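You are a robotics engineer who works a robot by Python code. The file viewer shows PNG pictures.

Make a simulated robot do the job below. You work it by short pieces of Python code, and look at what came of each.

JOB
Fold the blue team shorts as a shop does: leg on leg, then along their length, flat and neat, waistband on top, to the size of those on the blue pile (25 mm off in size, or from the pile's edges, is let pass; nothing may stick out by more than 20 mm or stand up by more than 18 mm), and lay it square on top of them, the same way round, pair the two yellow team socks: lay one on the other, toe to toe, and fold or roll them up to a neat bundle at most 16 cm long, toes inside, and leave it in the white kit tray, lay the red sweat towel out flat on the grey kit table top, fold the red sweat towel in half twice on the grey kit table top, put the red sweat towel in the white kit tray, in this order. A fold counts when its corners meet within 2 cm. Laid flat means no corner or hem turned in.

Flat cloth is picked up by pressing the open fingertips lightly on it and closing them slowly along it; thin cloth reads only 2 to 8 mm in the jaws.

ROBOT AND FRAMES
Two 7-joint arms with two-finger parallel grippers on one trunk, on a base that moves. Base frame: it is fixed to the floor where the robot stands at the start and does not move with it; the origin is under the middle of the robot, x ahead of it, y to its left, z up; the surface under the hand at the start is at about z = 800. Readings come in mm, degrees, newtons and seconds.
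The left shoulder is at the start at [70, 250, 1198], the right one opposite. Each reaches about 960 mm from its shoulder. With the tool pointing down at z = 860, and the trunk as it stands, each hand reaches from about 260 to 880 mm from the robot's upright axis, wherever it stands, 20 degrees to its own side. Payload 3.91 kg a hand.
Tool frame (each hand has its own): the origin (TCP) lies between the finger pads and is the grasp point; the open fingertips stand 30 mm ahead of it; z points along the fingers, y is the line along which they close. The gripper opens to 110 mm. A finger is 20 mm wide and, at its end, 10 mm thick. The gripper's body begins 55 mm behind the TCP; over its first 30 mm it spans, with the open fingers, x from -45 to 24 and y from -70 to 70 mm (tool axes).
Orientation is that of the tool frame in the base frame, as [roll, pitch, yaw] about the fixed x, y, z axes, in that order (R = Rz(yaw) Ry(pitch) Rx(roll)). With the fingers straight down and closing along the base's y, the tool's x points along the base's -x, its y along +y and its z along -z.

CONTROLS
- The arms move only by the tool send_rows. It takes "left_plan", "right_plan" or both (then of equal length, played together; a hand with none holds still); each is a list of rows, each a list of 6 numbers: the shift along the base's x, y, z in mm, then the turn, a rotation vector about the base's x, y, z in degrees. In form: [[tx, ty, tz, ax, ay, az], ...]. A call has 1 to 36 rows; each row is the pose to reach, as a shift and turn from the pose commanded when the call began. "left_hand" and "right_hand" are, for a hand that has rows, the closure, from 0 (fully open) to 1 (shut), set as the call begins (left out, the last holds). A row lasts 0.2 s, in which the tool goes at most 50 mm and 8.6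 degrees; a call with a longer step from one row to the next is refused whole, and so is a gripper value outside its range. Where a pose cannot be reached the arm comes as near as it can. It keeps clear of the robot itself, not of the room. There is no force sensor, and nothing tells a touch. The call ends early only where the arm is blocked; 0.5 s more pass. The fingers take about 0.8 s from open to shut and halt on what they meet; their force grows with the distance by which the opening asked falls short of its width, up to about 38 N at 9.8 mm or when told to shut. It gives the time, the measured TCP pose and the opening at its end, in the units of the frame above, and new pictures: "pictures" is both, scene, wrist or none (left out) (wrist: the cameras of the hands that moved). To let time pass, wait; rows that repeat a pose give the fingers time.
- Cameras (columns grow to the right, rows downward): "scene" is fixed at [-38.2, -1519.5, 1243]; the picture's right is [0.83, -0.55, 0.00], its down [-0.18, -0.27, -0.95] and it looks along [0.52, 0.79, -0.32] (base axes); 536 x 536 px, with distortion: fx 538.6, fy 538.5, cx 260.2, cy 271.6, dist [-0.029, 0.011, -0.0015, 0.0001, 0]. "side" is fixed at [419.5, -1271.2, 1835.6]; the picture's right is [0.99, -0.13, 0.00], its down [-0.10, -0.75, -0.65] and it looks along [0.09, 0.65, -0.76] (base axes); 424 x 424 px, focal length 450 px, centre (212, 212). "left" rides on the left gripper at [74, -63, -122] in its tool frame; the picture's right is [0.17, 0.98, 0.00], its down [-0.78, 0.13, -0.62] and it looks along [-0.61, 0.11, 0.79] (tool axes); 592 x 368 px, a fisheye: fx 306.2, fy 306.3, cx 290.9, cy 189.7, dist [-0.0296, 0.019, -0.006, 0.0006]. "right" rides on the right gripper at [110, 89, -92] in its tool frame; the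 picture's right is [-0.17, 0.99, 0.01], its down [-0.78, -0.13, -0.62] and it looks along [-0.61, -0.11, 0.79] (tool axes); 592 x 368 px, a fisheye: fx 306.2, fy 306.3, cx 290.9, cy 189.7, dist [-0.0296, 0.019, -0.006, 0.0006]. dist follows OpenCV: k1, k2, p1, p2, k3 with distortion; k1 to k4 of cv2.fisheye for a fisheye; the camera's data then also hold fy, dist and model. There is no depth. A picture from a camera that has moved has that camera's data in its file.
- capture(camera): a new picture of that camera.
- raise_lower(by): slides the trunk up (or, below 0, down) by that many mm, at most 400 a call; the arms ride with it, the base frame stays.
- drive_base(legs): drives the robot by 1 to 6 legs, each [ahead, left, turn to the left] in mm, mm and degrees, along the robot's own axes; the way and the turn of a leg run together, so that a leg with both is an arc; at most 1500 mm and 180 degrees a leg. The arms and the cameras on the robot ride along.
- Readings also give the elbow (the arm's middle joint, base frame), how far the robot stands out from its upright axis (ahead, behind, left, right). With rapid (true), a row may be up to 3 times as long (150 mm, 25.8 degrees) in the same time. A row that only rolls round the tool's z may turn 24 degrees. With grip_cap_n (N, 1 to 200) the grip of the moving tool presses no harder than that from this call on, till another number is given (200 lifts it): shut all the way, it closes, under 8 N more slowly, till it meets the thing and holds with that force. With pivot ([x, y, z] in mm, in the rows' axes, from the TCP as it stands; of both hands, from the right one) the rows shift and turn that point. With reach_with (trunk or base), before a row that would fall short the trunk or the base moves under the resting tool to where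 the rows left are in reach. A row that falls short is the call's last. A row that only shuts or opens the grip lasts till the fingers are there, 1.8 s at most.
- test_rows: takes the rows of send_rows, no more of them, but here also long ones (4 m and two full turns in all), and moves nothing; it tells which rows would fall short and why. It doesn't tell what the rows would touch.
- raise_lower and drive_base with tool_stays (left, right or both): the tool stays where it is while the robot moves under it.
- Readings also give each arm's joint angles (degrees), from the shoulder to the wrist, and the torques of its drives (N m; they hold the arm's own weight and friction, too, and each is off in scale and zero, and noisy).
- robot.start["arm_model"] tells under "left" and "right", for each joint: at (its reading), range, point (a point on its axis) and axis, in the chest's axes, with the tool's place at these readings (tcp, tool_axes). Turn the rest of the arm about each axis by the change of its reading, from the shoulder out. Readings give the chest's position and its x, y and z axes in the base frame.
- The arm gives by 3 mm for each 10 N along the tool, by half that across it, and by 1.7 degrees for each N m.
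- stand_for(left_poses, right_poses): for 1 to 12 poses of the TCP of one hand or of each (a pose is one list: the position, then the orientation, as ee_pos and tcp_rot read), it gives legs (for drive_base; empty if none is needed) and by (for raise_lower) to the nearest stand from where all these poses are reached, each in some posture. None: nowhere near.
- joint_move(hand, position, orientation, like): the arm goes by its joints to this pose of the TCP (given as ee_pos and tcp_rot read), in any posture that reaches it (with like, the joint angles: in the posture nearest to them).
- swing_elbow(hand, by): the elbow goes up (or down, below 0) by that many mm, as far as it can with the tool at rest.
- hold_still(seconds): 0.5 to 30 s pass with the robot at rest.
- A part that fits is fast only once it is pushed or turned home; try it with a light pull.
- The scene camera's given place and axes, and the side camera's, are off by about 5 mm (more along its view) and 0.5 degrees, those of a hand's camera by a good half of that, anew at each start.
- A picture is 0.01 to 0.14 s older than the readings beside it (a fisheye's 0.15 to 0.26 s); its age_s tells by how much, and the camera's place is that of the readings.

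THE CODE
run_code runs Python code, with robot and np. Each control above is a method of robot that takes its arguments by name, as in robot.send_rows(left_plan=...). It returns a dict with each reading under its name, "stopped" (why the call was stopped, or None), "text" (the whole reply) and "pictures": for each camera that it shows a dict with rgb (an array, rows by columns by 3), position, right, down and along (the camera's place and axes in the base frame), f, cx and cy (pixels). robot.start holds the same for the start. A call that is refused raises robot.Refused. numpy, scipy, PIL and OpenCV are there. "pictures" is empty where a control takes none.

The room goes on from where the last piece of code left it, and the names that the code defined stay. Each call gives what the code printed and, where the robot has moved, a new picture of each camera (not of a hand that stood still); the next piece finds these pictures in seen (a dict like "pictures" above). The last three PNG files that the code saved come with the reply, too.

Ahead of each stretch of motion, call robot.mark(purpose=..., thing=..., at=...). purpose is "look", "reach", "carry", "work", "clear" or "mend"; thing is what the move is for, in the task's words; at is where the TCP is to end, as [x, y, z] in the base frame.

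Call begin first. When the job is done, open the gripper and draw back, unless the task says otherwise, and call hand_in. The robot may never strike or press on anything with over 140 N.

Request:
begin()

```text
The code runs in /workdir/runs/start0.
time_s: 0.0
left_ee_pos: [625.6, -21.2, 1162.6]
left_tcp_rot: [179.8, -0.1, -179.6]
left_gripper_width: 110.0
left_joint angles: [88.9, 7.0, -63.4, 75.6, 81.7, -115.3, 66.9]
left_joint torques: [34.06, 1.11, 8.72, 0.93, 0.2, 0.03, 0.01]
left_elbow: [468.9, 281.0, 1200.1]
right_ee_pos: [384.3, -582.3, 1159.1]
right_tcp_rot: [180.0, -0.1, 179.5]
right_gripper_width: 110.0
right_joint angles: [-64.0, 84.6, 90.3, 109.4, 96.7, -115.4, 16.0]
right_joint torques: [6.28, 8.17, 7.78, -0.31, 0.0, -0.03, -0.1]
right_elbow: [54.0, -650.1, 1191.1]
trunk travel left (down, up): [-633.0, 307.0]
robot x, y, heading: [-0.5, 4.4, 0.2]
stands out: [680.0, 290.0, 360.0, 720.0]
chest position: [3.9, -2.4, 1198.2]
chest axes: [[1.0, 0.0, -0.0033], [0.0, 1.0, 0.0021], [0.0033, -0.0021, 1.0]]
at 0 s; pictures: scene, right, left, side
```

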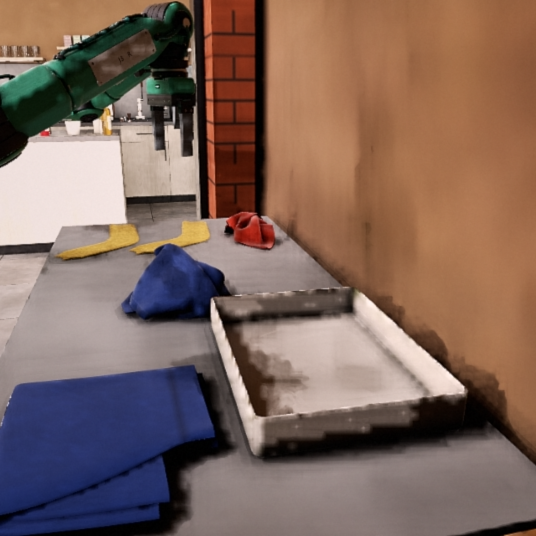

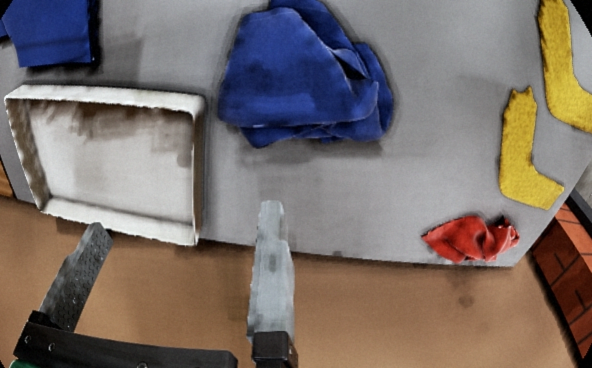

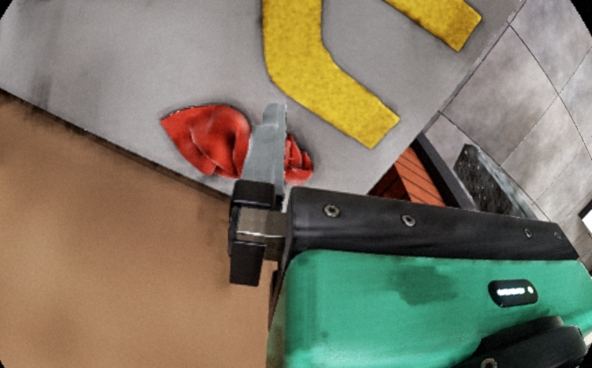

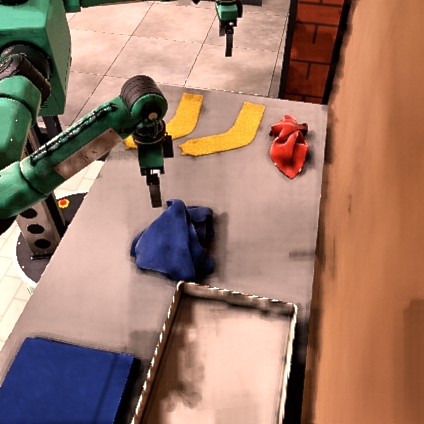

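```python
import numpy as np, cv2, json
from PIL import Image
S=robot.start
print(S.keys())
for k,v in S['pictures'].items():
    print(k,{a:(b if a!='rgb' else b.shape) for a,b in v.items()})
print(S['text'])
print(S['arm_model'])
```

```text
dict_keys(['stopped', 'text', 'time_s', 'left_ee_pos', 'left_tcp_rot', 'left_gripper_width', 'left_joint angles', 'left_joint torques', 'left_elbow', 'right_ee_pos', 'right_tcp_rot', 'right_gripper_width', 'right_joint angles', 'right_joint torques', 'right_elbow', 'trunk travel left (down, up)', 'robot x, y, heading', 'stands out', 'chest position', 'chest axes', 'pictures', 'arm_model'])
scene {'position': array([  -38.2, -1519.5,  1243. ]), 'right': array([ 0.8341, -0.5516,  0.    ]), 'down': array([-0.1768, -0.2674, -0.9472]), 'along': array([ 0.5225,  0.7901, -0.3206]), 'f': 538.6, 'cx': 260.2, 'cy': 271.6, 'fy': 538.5, 'dist': array([-0.029 ,  0.011 , -0.0015,  0.0001,  0.    ]), 'model': 'radial', 'age_s': 0.028, 'rgb': (536, 536, 3)}
right {'position': array([ 275. , -492.9, 1251.8]), 'right': array([ 0.1785,  0.9839, -0.0047]), 'down': array([ 0.7763, -0.1378,  0.615 ]), 'along': array([ 0.6045, -0.1136, -0.7885]), 'f': 306.2, 'cx': 290.9, 'cy': 189.7, 'fy': 306.3, 'dist': array([-0.0296,  0.019 , -0.006 ,  0.0006]), 'model': 'fisheye', 'age_s': 0.224, 'rgb': (368, 592, 3)}
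left {'position': array([ 552.5,  -85.3, 1285. ]), 'right': array([-0.1807,  0.9835,  0.0068]), 'down': array([0.7757, 0.1382, 0.6158]), 'along': array([ 0.6047,  0.1165, -0.7878]), 'f': 306.2, 'cx': 290.9, 'cy': 189.7, 'fy': 306.3, 'dist': array([-0.0296,  0.019 , -0.006 ,  0.0006]), 'model': 'fisheye', 'age_s': 0.221, 'rgb': (368, 592, 3)}
side {'position': array([  419.5, -1271.2,  1835.6]), 'right': array([ 0.9914, -0.1306,  0.    ]), 'down': array([-0.0991, -0.7524, -0.6512]), 'along': array([ 0.085 ,  0.6456, -0.7589]), 'f': 450.3, 'cx': 212.0, 'cy': 212.0, 'age_s': 0.023, 'rgb': (424, 424, 3)}
time_s: 0.0
left_ee_pos: [625.6, -21.2, 1162.6]
left_tcp_rot: [179.8, -0.1, -179.6]
left_gripper_width: 110.0
left_joint angles: [88.9, 7.0, -63.4, 75.6, 81.7, -115.3, 66.9]
left_joint torques: [34.06, 1.11, 8.72, 0.93, 0.2, 0.03, 0.01]
left_elbow: [468.9, 281.0, 1200.1]
right_ee_pos: [384.3, -582.3, 1159.1]
right_tcp_rot: [180.0, -0.1, 179.5]
right_gripper_width: 110.0
right_joint angles: [-64.0, 84.6, 90.3, 109.4, 96.7, -115.4, 16.0]
right_joint torques: [6.28, 8.17, 7.78, -0.31, 0.0, -0.03, -0.1]
right_elbow: [54.0, -650.1, 1191.1]
trunk travel left (down, up): [-633.0, 307.0]
robot x, y, heading: [-0.5, 4.4, 0.2]
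stands out: [680.0, 290.0, 360.0, 720.0]
chest position: [3.9, -2.4, 1198.2]
chest axes: [[1.0, 0.0, -0.0033], [0.0, 1.0, 0.0021], [0.0033, -0.0021, 1.0]]
{'left': {'at': [88.94, 7.01, -63.43, 75.61, 81.74, -115.28, 66.87], 'range': [[-66.0, 170.0], [-23.0, 147.0], [-147.0, 147.0], [2.0, 144.0], [-164.0, 164.0], [-115.0, 115.0], [-172.0, 172.0]], 'point': [[66.0, 176.9, 0.2], [66.0, 252.5, 0.0], [185.1, 267.2, -1.8], [465.3, 283.6, 2.8], [526.5, 192.3, 51.2], [616.8, -16.2, 159.3], [617.1, -16.3, 104.3]], 'axis': [[0.0, -1.0, 0.0021], [0.0152, 0.0021, 0.9999], [-0.9924, -0.1221, 0.0154], [0.041, -0.4459, -0.8942], [-0.3591, 0.8286, -0.4296], [-0.9168, -0.3992, -0.0037], [-0.0045, 0.0011, 1.0]], 'slides': [False, False, False, False, False, False, False], 'tcp': [617.7, -16.4, -30.7], 'tool_axes': [[-1.0, -0.007, -0.0045], [-0.007, 1.0, -0.0011], [0.0045, -0.0011, -1.0]]}, 'right': {'at': [-64.04, 84.61, 90.34, 109.45, 96.74, -115.41, 16.02], 'range': [[-66.0, 170.0], [-23.0, 147.0], [-147.0, 147.0], [2.0, 144.0], [-164.0, 164.0], [-115.0, 115.0], [-172.0, 172.0]], 'point': [[66.0, -171.9, 0.9], [66.0, -247.5, 1.1], [55.9, -367.0, -3.6], [50.1, -647.6, -5.8], [157.3, -638.1, 47.6], [375.7, -576.8, 156.3], [376.0, -577.0, 101.3]], 'axis': [[0.0, -1.0, 0.0021], [-0.4407, 0.0019, 0.8977], [-0.0843, -0.9957, -0.0393], [-0.446, 0.0024, 0.895], [0.8683, 0.2438, 0.432], [0.268, -0.9634, 0.0051], [0.0045, -0.004, -1.0]], 'slides': [False, False, False, False, False, False, False], 'tcp': [376.6, -577.6, -33.7], 'tool_axes': [[-1.0, 0.0083, -0.0045], [0.0083, 1.0, -0.004], [0.0045, -0.004, -1.0]]}}
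at 0 s; pictures: none, as the robot has not moved
```

```python
lib='''
import numpy as np, cv2
from PIL import Image
from scipy.spatial.transform import Rotation as Rot
def camR(c): return np.array([c['right'],c['down'],c['along']],float)
def proj(c,P):
    P=np.atleast_2d(np.asarray(P,float)); q=(P-c['position'])@camR(c).T
    fx=c['f']; fy=c.get('fy',fx); m=c.get('model',None)
    if m=='fisheye':
        r=np.hypot(q[:,0],q[:,1]); th=np.arctan2(r,q[:,2]); k=c['dist']
        td=th*(1+k[0]*th**2+k[1]*th**4+k[2]*th**6+k[3]*th**8)
        s=td/np.maximum(r,1e-9); x=q[:,0]*s; y=q[:,1]*s
        bad=th>1.45
    else:
        z=np.where(q[:,2]>1e-3,q[:,2],1e-3); x=q[:,0]/z; y=q[:,1]/z; bad=q[:,2]<=1e-3
        if m=='radial':
            k1,k2,p1,p2,k3=c['dist']; r2=x*x+y*y; bad=bad|(r2>1.5); f=1+k1*r2+k2*r2**2+k3*r2**3
            x,y=x*f+2*p1*x*y+p2*(r2+2*x*x), y*f+p1*(r2+2*y*y)+2*p2*x*y
    uv=np.stack([fx*x+c['cx'],fy*y+c['cy']],1); uv[bad]=-1000
    return uv
def ray(c,uv):
    uv=np.atleast_2d(np.asarray(uv,float)); fx=c['f']; fy=c.get('fy',fx); m=c.get('model',None)
    x=(uv[:,0]-c['cx'])/fx; y=(uv[:,1]-c['cy'])/fy
    if m=='fisheye':
        td=np.hypot(x,y); th=td.copy(); k=c['dist']
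        for _ in range(20): th=td/(1+k[0]*th**2+k[1]*th**4+k[2]*th**6+k[3]*th**8)
        s=np.sin(th)/np.maximum(td,1e-9); d=np.stack([x*s,y*s,np.cos(th)],1)
    else:
        if m=='radial':
            K=np.array([[fx,0,c['cx']],[0,fy,c['cy']],[0,0,1.]])
            p=cv2.undistortPoints(uv.reshape(-1,1,2),K,np.array(c['dist'])).reshape(-1,2); x,y=p[:,0],p[:,1]
        d=np.stack([x,y,np.ones_like(x)],1)
    d=d@camR(c); return d/np.linalg.norm(d,axis=1,keepdims=True)
def onz(c,uv,z=800):
    d=ray(c,uv); t=(z-c['position'][2])/d[:,2]; return c['position']+d*t[:,None]
def tri(*obs):
    A=np.zeros((3,3)); b=np.zeros(3); L=[]
    for c,uv in obs:
        d=ray(c,uv)[0]; M=np.eye(3)-np.outer(d,d); A+=M; b+=M@c['position']; L.append((M,c['position']))
    p=np.linalg.solve(A,b); return np.round(p,1),[round(float(np.linalg.norm(M@(p-o))),1) for M,o in L]
def ortho(c,xr,yr,z=800,s=1.0,grid=50,name=None):
    # picture: up=+x, left=+y
    H=int((xr[1]-xr[0])*s); W=int((yr[1]-yr[0])*s)
    X=xr[1]-(np.arange(H)+.5)/s; Y=yr[1]-(np.arange(W)+.5)/s
    XX,YY=np.meshgrid(X,Y,indexing='ij'); P=np.stack([XX.ravel(),YY.ravel(),np.full(XX.size,z)],1)
    uv=proj(c,P).astype(np.float32).reshape(H,W,2)
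    im=cv2.remap(np.ascontiguousarray(c['rgb']),uv[...,0],uv[...,1],cv2.INTER_CUBIC)
    if grid:
        ov=im.copy()
        for x in range(int(np.ceil(xr[0]/grid))*grid,int(xr[1])+1,grid):
            r=int((xr[1]-x)*s); cv2.line(ov,(0,r),(W,r),(0,255,0) if x%(2*grid)==0 else (255,255,255),1)
        for y in range(int(np.ceil(yr[0]/grid))*grid,int(yr[1])+1,grid):
            cc=int((yr[1]-y)*s); cv2.line(ov,(cc,0),(cc,H),(0,255,0) if y%(2*grid)==0 else (255,255,255),1)
        im=cv2.addWeighted(ov,.3,im,.7,0)
        for x in range(int(np.ceil(xr[0]/grid))*grid,int(xr[1])+1,grid):
            if x%(2*grid)==0: cv2.putText(im,str(x),(2,int((xr[1]-x)*s)-2),0,.42,(255,255,0),1,cv2.LINE_AA)
        for y in range(int(np.ceil(yr[0]/grid))*grid,int(yr[1])+1,grid):
            if y%(2*grid)==0: cv2.putText(im,str(y),(int((yr[1]-y)*s)+2,12),0,.42,(255,255,0),1,cv2.LINE_AA)
    if name: Image.fromarray(im).save(name)
    return im
def zoom(c,box=None,k=3,name='z.png',gamma=1.0,ticks=20):
    im=c['rgb']; 
    if box is None: box=(0,0,im.shape[1],im.shape[0])
    x0,y0,x1,y1=box; im=cv2.resize(im[y0:y1,x0:x1],None,fx=k,fy=k,interpolation=cv2.INTER_CUBIC)
    if gamma!=1: im=(255*(im/255.)**gamma).astype(np.uint8)
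    im=np.ascontiguousarray(im)
    if ticks:
        for x in range(-(-x0//ticks)*ticks,x1,ticks):
            u=int((x-x0+.5)*k); cv2.line(im,(u,0),(u,6),(255,255,0),1)
            if x%(2*ticks)==0: cv2.putText(im,str(x),(u+2,16),0,.4,(255,255,0),1,cv2.LINE_AA)
        for y in range(-(-y0//ticks)*ticks,y1,ticks):
            v=int((y-y0+.5)*k); cv2.line(im,(0,v),(6,v),(255,255,0),1)
            if y%(2*ticks)==0: cv2.putText(im,str(y),(8,v+4),0,.4,(255,255,0),1,cv2.LINE_AA)
    if name: Image.fromarray(im).save(name)
    return im
def save(im,name): Image.fromarray(im).save(name)
'''
open('lib.py','w').write(lib); exec(lib)
P0=S['pictures']
ortho(P0['side'],(-50,1000),(-1400,400),s=.75,name='a.png')
ortho(P0['right'],(-50,1000),(-1400,400),s=.75,name='b.png')
ortho(P0['scene'],(-50,1000),(-1400,400),s=.75,name='c.png')
```

```text
at 0 s; pictures: a.png, b.png, c.png
```

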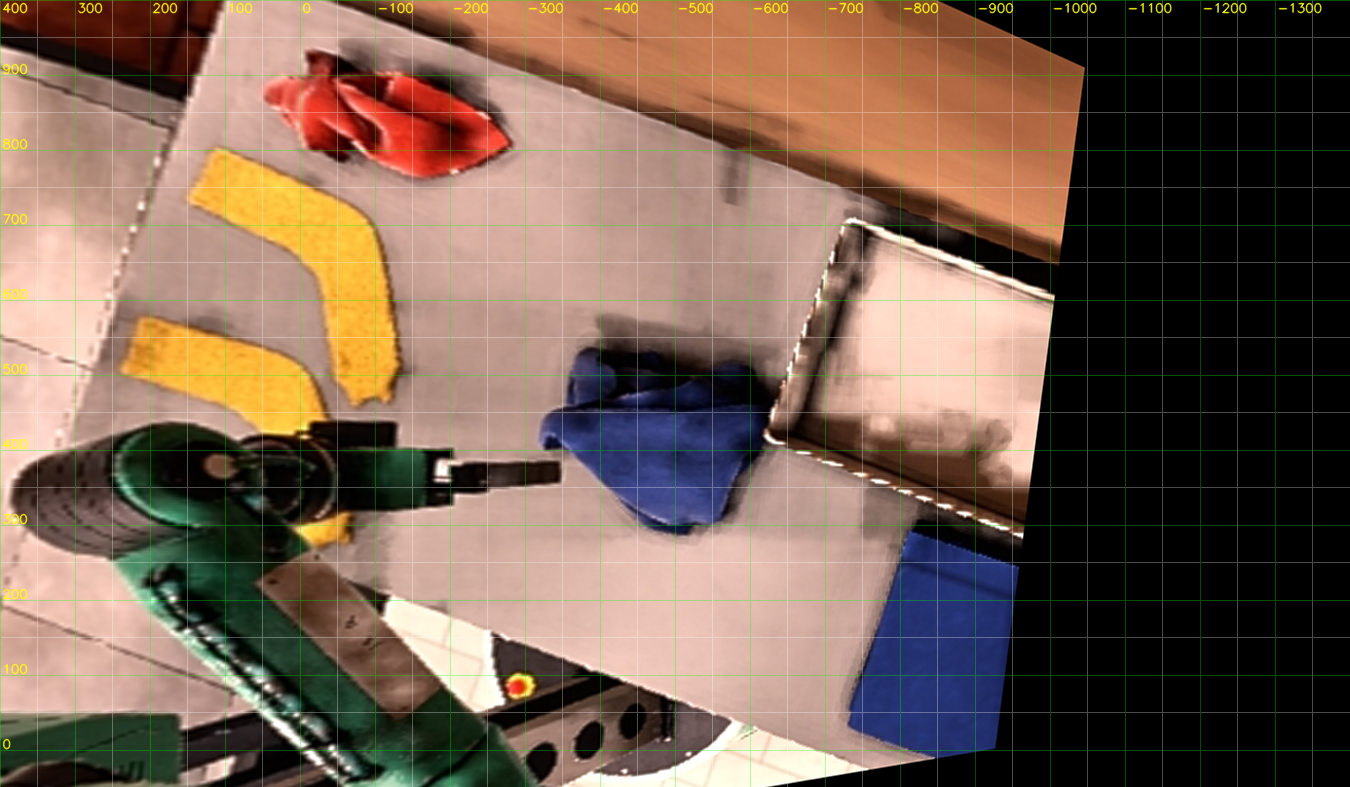

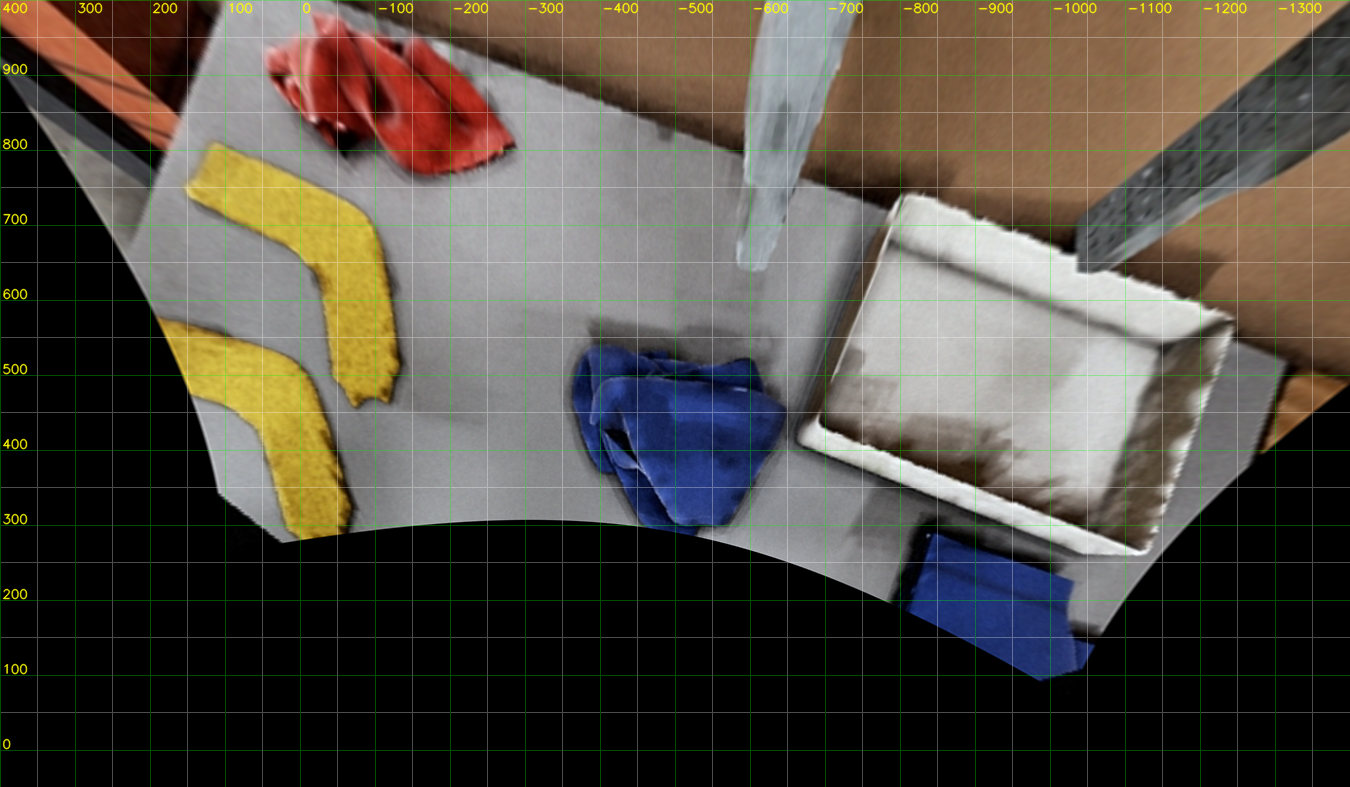

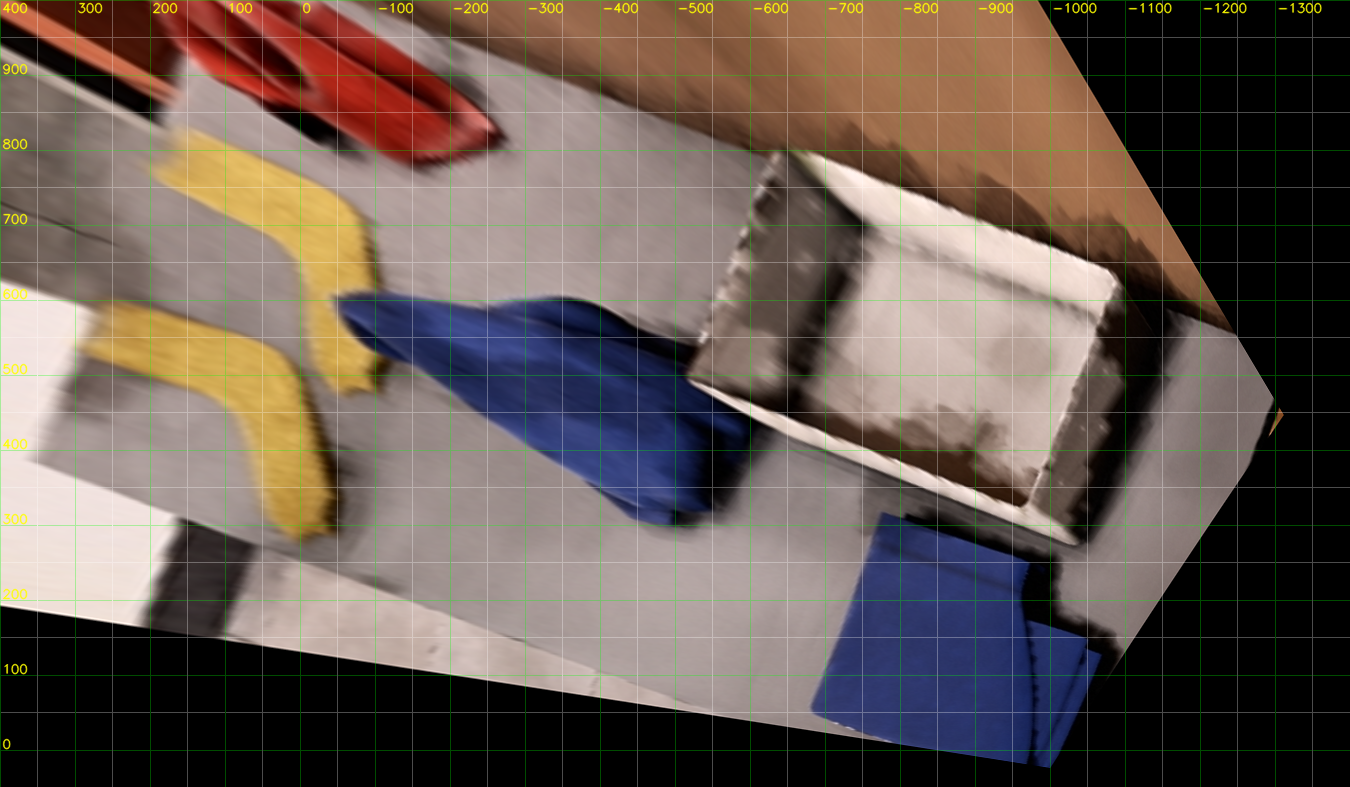

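```python
zoom(P0['right'],(200,0,420,160),k=5,name='a.png',gamma=.7)
zoom(P0['scene'],(0,230,280,536),k=3.5,name='b.png',gamma=.7)
zoom(P0['side'],(0,170,260,424),k=4,name='c.png',gamma=.7)
```

```text
at 0 s; pictures: a.png, b.png, c.png
```

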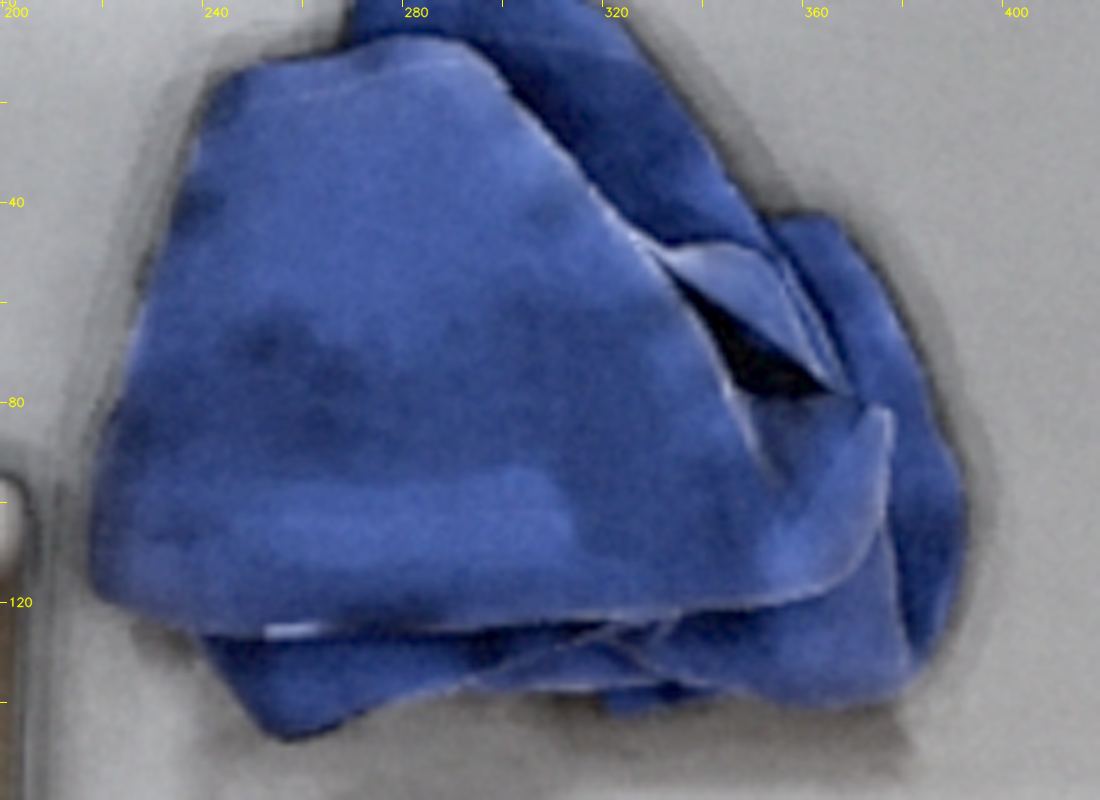

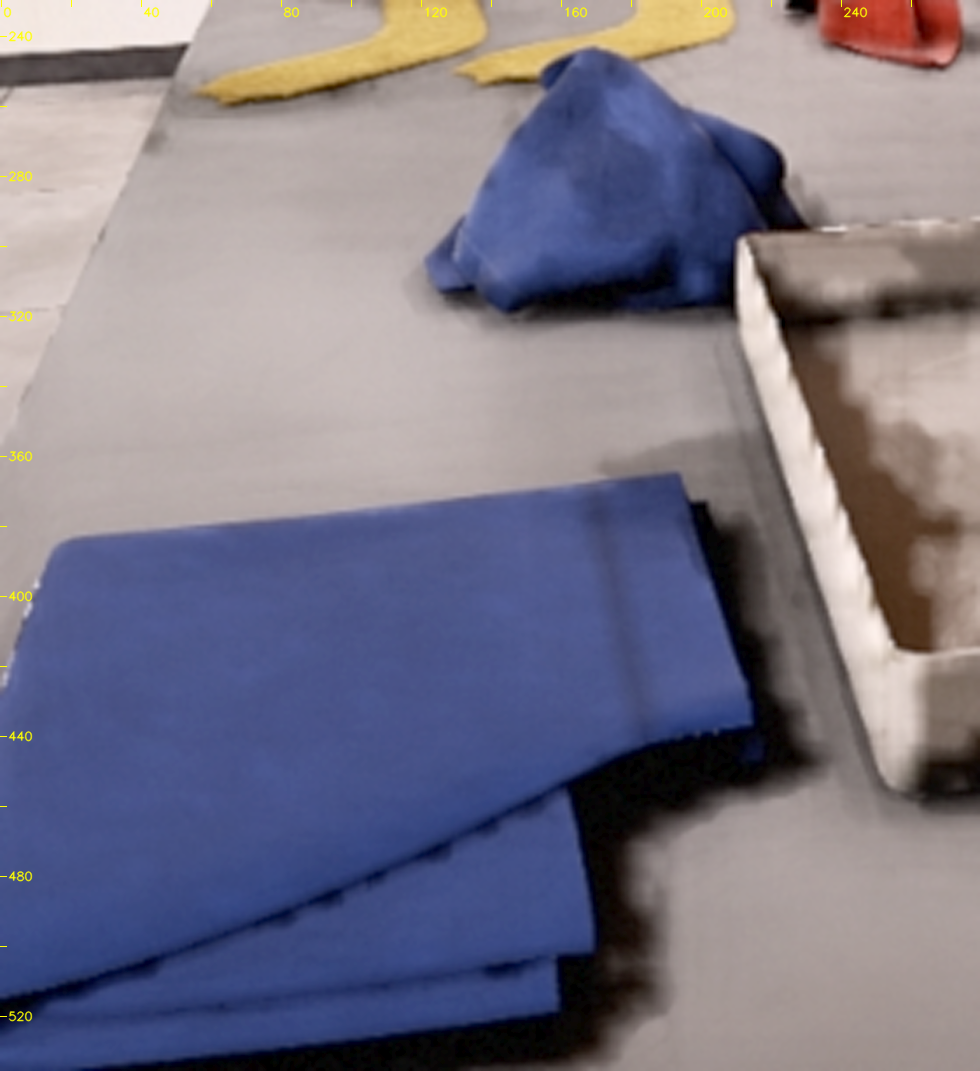

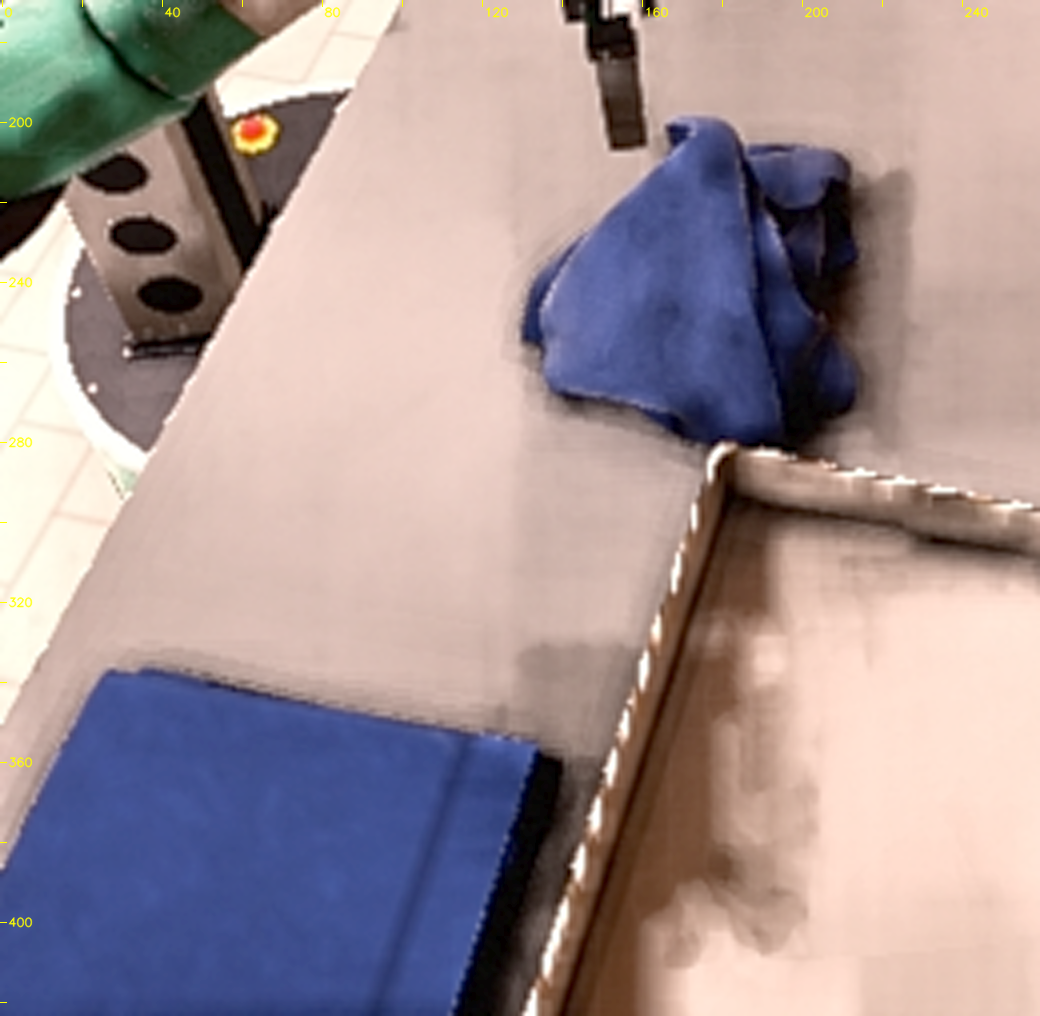

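```python
sc,sd,rc,lc=P0['scene'],P0['side'],P0['right'],P0['left']
zoom(rc,(0,0,220,260),k=4,name='a.png',gamma=.7)
print('pile far-left',tri((sc,(193.5,365)),(sd,(133.5,356))))
print('pile near-left',tri((sc,(17,384)),(sd,(25,338))))
print('tray near-left',tri((sc,(212,298)),(sd,(179,281))))
print('heap top',tri((sc,(168,243)),(sd,(175,200))))
# table edges
for c,pts in [(sd,[(99,171),(40,276),(1,344)]),(sd,[(328,106),(317,250),(301,420)]),(sd,[(190,88),(328,106)]),(sc,[(62,227),(1,355)]),(rc,[(512,266),(300,252)])]:
    p=onz(c,pts); print(np.round(p), np.degrees(np.arctan2(*(p[-1]-p[0])[1::-1])))
```

```text
pile far-left (array([ 294.5, -825. ,  827.6]), [0.6, 0.6])
pile near-left (array([  44. , -752.7,  838.1]), [0.2, 0.2])
tray near-left (array([ 417.2, -660. ,  862. ]), [1.3, 1.3])
heap top (array([ 428.7, -436.2,  918.3]), [2.0, 2.0])
[[ 190. -166.  800.]
 [  45. -555.  800.]
 [ -26. -741.  800.]] -110.6123765104122
[[ 1041.    78.   800.]
 [  811.  -569.   800.]
 [  649. -1005.   800.]] -109.90015918316331
[[ 534.  264.  800.]
 [1041.   78.  800.]] -20.10038842408586
[[ 381.  340.  800.]
 [  47. -560.  800.]] -110.35370828610631
[[1044.   75.  800.]
 [ 801. -570.  800.]] -110.65687605336213
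at 0 s; pictures: a.png
```

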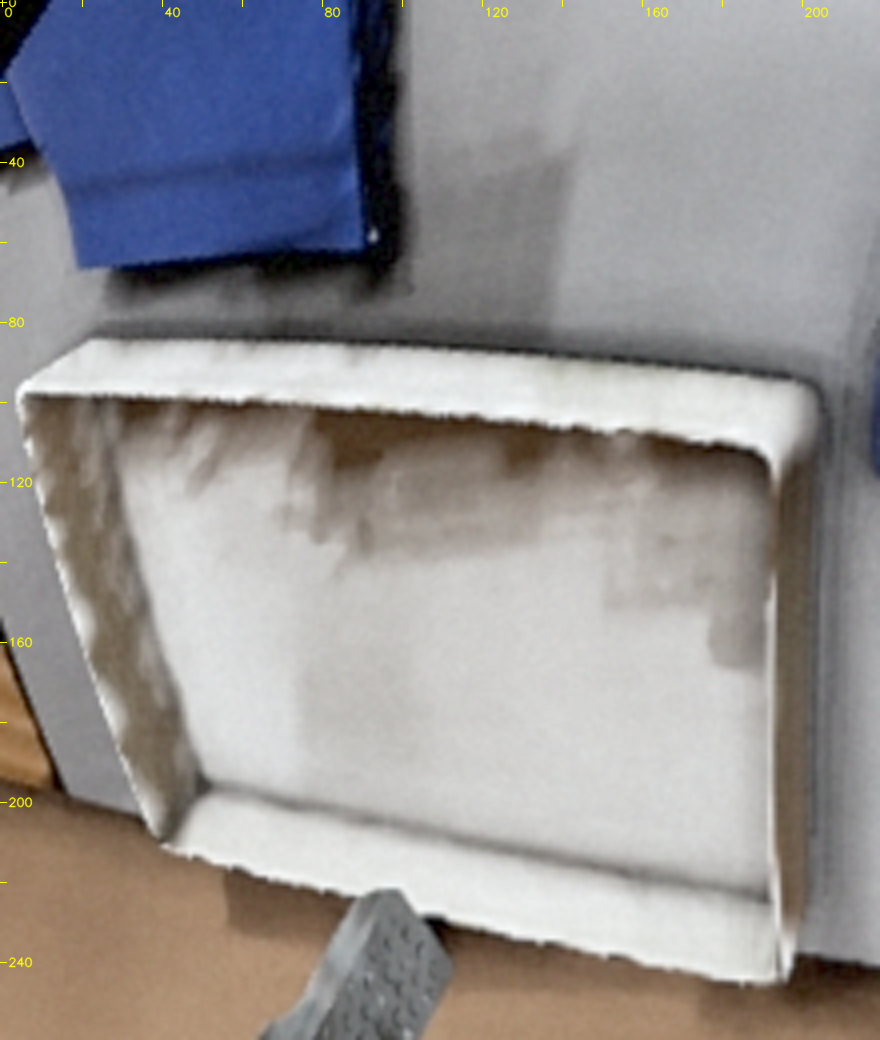

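```python
lib2='''
TH=np.radians(-20.3)
RT=np.array([[np.cos(TH),-np.sin(TH),0],[np.sin(TH),np.cos(TH),0],[0,0,1.]])
def T2B(p): return np.asarray(p,float)@RT.T
def B2T(p): return np.asarray(p,float)@RT
def tc(c):
    d=dict(c)
    for k in ('position','right','down','along'): d[k]=B2T(c[k])
    return d
def cams(P): return {k:tc(v) for k,v in P.items()}
'''
open('lib.py','a').write(lib2); exec(lib2)
C0=cams(P0)
np.set_printoptions(precision=1,suppress=True,linewidth=160)
ortho(C0['side'],(150,1000),(-1100,600),s=.8,name='a.png')
a=ortho(C0['scene'],(200,650),(-1050,-550),z=830,s=1.5)
b=ortho(C0['right'],(200,650),(-1050,-550),z=830,s=1.5)
save(np.hstack([a,b]),'b.png')
ortho(C0['right'],(150,1000),(-1100,600),s=.8,name='c.png')
sc,sd,rc,lc=C0['scene'],C0['side'],C0['right'],C0['left']
print(tri((sc,(193.5,365)),(sd,(133.5,356)),(rc,(89.5,61.5))))
print(tri((sc,(214,436.5)),(rc,(19,66))))
print(tri((sc,(17,384)),(sd,(25,338))))
for k in C0: print(k,C0[k]['position'],C0[k]['along'])
```

```text
(array([ 560.2, -673. ,  828. ]), [1.7, 3.1, 4.6])
(array([ 562.8, -861.6,  824.9]), [3.4, 3.4])
(array([ 302.4, -690.7,  838.1]), [0.2, 0.2])
scene [  491.3 -1438.4  1243. ] [ 0.2  0.9 -0.3]
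right [ 428.9 -366.9 1251.8] [ 0.6  0.1 -0.8]
left [ 547.8  111.7 1285. ] [ 0.5  0.3 -0.8]
side [  834.5 -1046.7  1835.6] [-0.1  0.6 -0.8]
at 0 s; pictures: a.png, b.png, c.png
```

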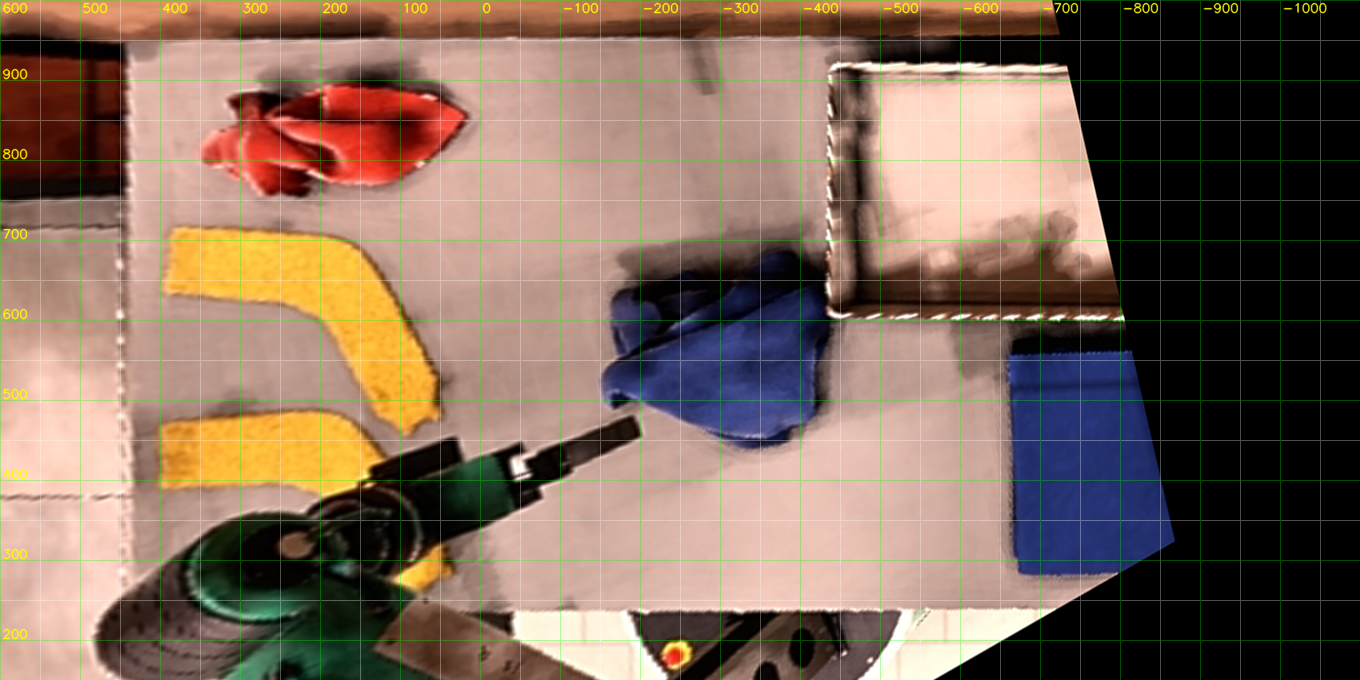

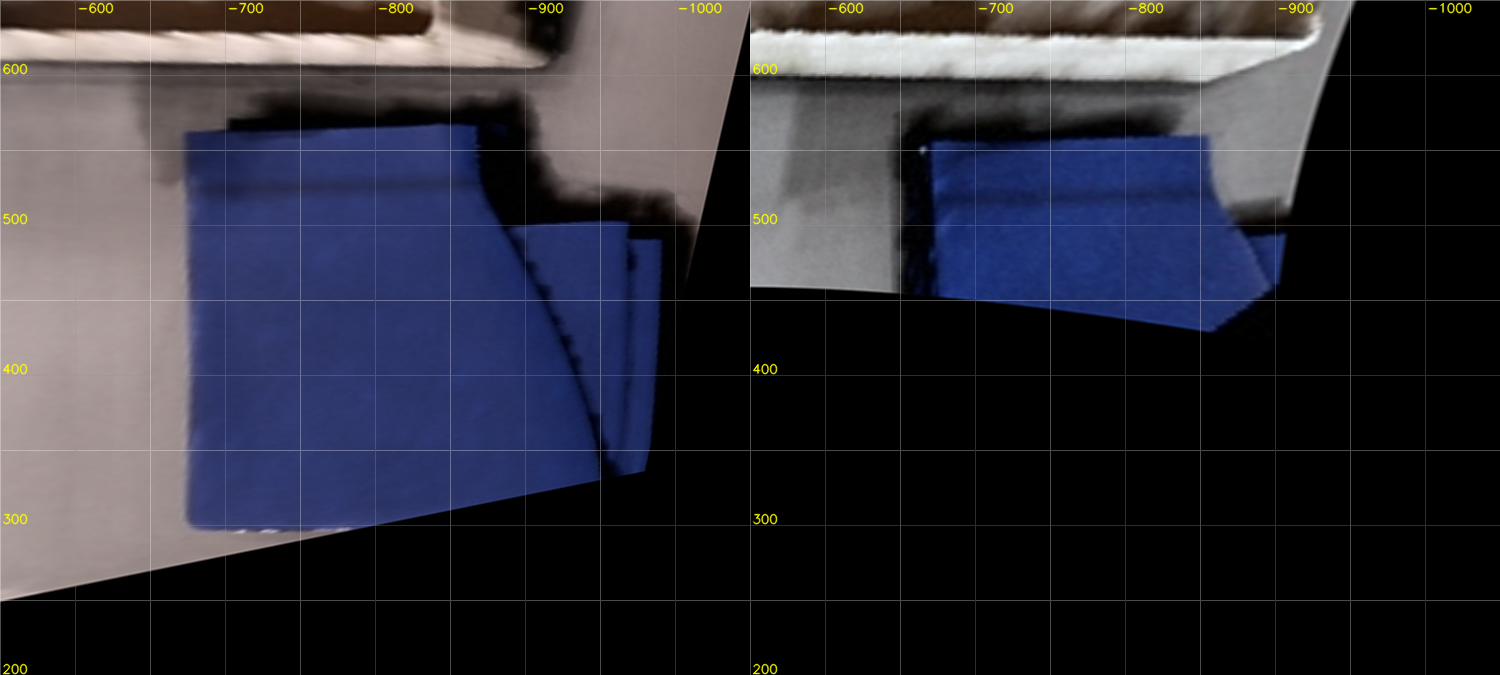

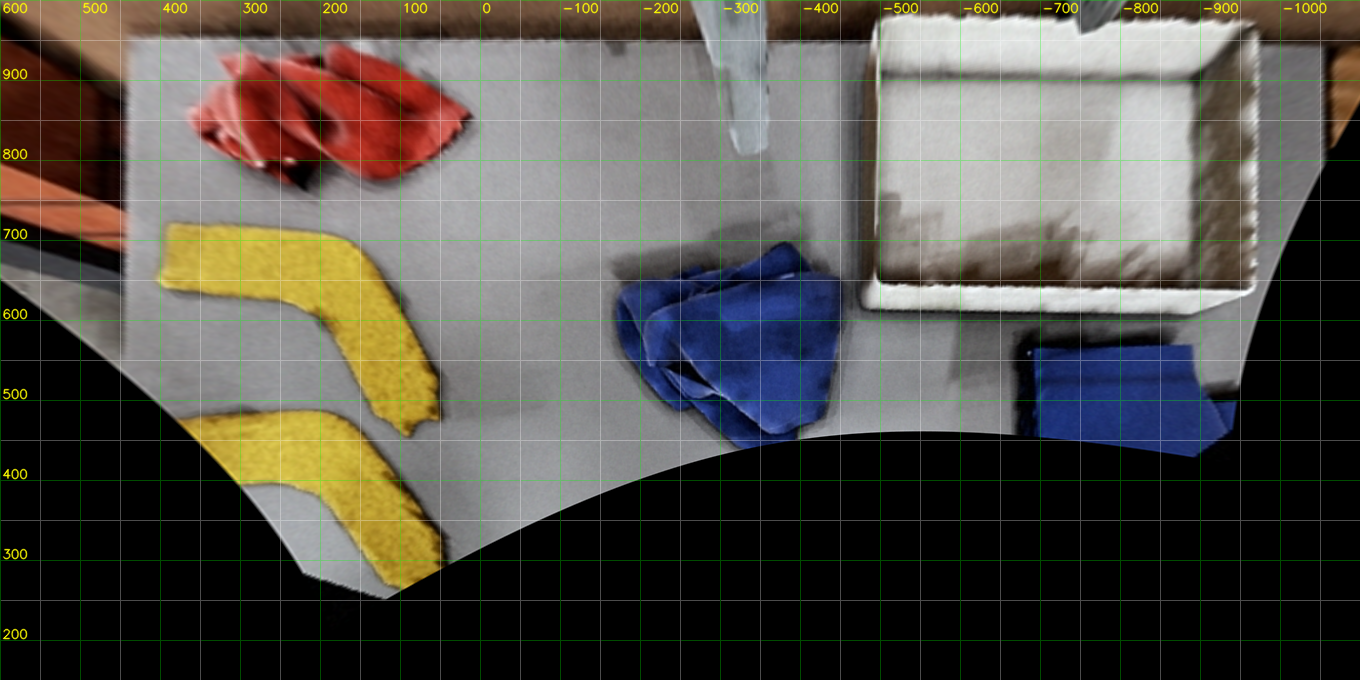

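```python
lib3='''
ST={'last':None}
def upd(r):
    ST['last']=r; return r
def pose(h,r=None):
    r=r or ST['last']; p=B2T(r[h+'_ee_pos']); R=RT.T@Rot.from_euler('xyz',r[h+'_tcp_rot'],degrees=True).as_matrix(); return p,R
def base(r=None):
    r=r or ST['last']; x,y,hd=r['robot x, y, heading']; p=B2T([x,y,0]); return np.array([p[0],p[1],hd-np.degrees(TH)])
def show(r=None):
    r=r or ST['last']
    print('t',r['time_s'],'stopped',r['stopped'],'base',base(r),'chest z',r['chest position'][2])
    for h in ('left','right'):
        p,R=pose(h,r); print(' ',h,'p',p,'z',np.round(R[:,2],2).tolist(),'y',np.round(R[:,1],2).tolist(),'w',r[h+'_gripper_width'],'q',np.round(r[h+'_joint angles']).tolist(),'elb',np.round(B2T(r[h+'_elbow'])).tolist())
def leg_to(u,v,hd=0):
    b=base(); th=np.radians(hd-b[2]); h0=np.radians(b[2])
    d=np.array([u-b[0],v-b[1]]); d=np.array([[np.cos(h0),np.sin(h0)],[-np.sin(h0),np.cos(h0)]])@d
    if abs(th)>1e-4:
        M=np.array([[np.sin(th),-(1-np.cos(th))],[1-np.cos(th),np.sin(th)]])/th; d=np.linalg.solve(M,d)
    return [float(d[0]),float(d[1]),float(np.degrees(th))]
'''
open('lib.py','a').write(lib3); exec(lib3)
upd(S); show()
lg=leg_to(-15,-240); print(lg)
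robot.mark(purpose='reach',thing='blue team shorts',at=T2B([610,-260,1162]).tolist())
r=upd(robot.drive_base(legs=[lg])); show(); print(r['text'])
```

```text
t 0.0 stopped None base [-2.   4.  20.5] chest z 1198.2
  left p [ 594.1  197.2 1162.6] z [-0.0, 0.0, -1.0] y [-0.35, 0.94, 0.0] w 110.0 q [89.0, 7.0, -63.0, 76.0, 82.0, -115.0, 67.0] elb [342.0, 426.0, 1200.0]
  right p [ 562.5 -412.8 1159.1] z [-0.0, -0.0, -1.0] y [-0.34, 0.94, 0.0] w 110.0 q [-64.0, 85.0, 90.0, 109.0, 97.0, -115.0, 16.0] elb [276.0, -591.0, 1191.0]
[-56.50782994632817, -239.0187282552329, -20.5]
t 1.9 stopped None base [ -16.8 -248.9    0. ] chest z 1198.3
  left p [ 612.1 -266.5 1162.2] z [-0.01, 0.0, -1.0] y [-0.0, 1.0, 0.0] w 110.0 q [89.0, 7.0, -63.0, 76.0, 82.0, -115.0, 67.0] elb [456.0, 33.0, 1200.0]
  right p [ 369.1 -826.6 1160.8] z [-0.0, -0.0, -1.0] y [0.01, 1.0, -0.0] w 110.0 q [-64.0, 85.0, 90.0, 110.0, 97.0, -116.0, 16.0] elb [39.0, -897.0, 1191.0]
time_s: 1.9
left_ee_pos: [481.6, -462.3, 1162.2]
left_tcp_rot: [179.9, -0.3, 159.9]
left_gripper_width: 110.0
left_joint angles: [88.9, 7.2, -63.4, 75.7, 81.8, -115.4, 66.8]
left_joint torques: [34.31, -1.12, 8.41, 0.59, 0.18, 0.19, -0.07]
left_elbow: [439.1, -126.9, 1199.9]
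right_ee_pos: [59.4, -903.3, 1160.8]
right_tcp_rot: [-179.9, -0.2, 159.1]
right_gripper_width: 110.0
right_joint angles: [-64.0, 84.8, 90.3, 109.5, 96.9, -115.5, 16.3]
right_joint torques: [6.1, 7.3, 7.42, -0.65, -0.06, 0.01, -0.06]
right_elbow: [-274.9, -854.9, 1191.0]
trunk travel left (down, up): [-633.0, 307.0]
robot x, y, heading: [-102.1, -227.6, -20.3]
stands out: [680.0, 290.0, 360.0, 710.0]
chest position: [-94.8, -228.3, 1198.3]
chest axes: [[0.9365, -0.3506, -0.0041], [0.3506, 0.9365, -0.0001], [0.0039, -0.0013, 1.0]]
at 2 s; pictures: scene, right, left, side
```

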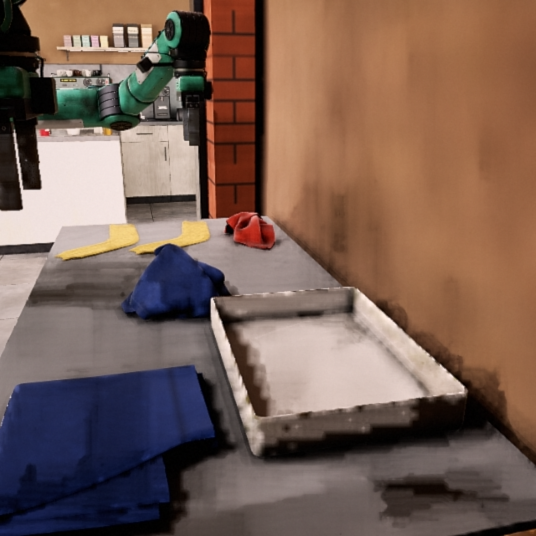

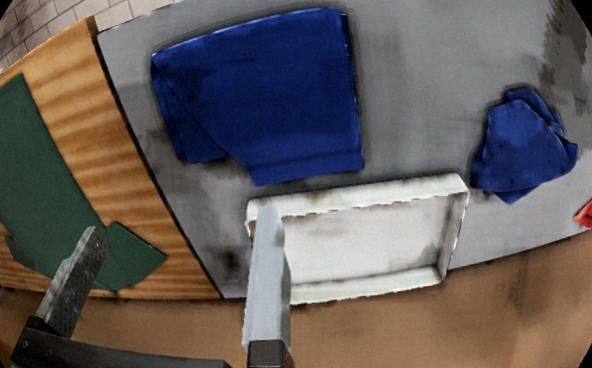

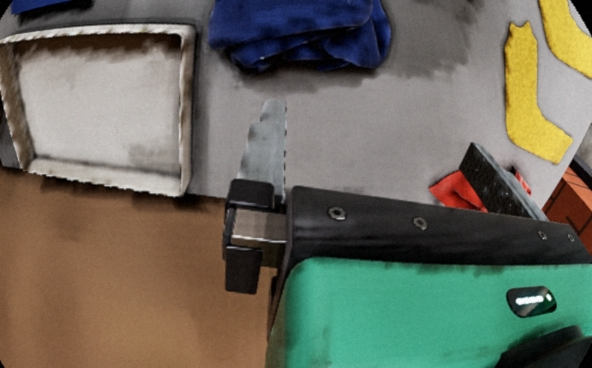

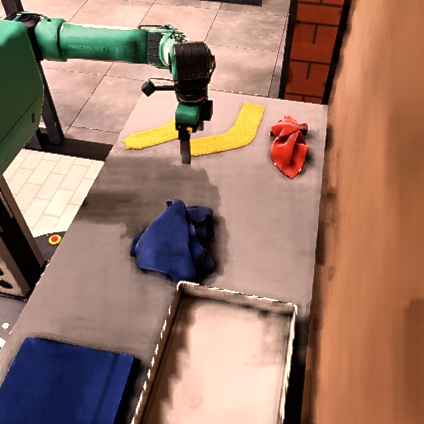

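```python
C1=cams(seen)
ortho(C1['right'],(220,640),(-1080,-600),z=830,s=2.2,name='a.png')
zoom(C1['left'],(190,0,410,90),k=5,name='b.png',gamma=.6)
zoom(C1['right'],(450,70,592,220),k=6,name='c.png',gamma=.6)
```

```text
at 2 s; pictures: a.png, b.png, c.png
```

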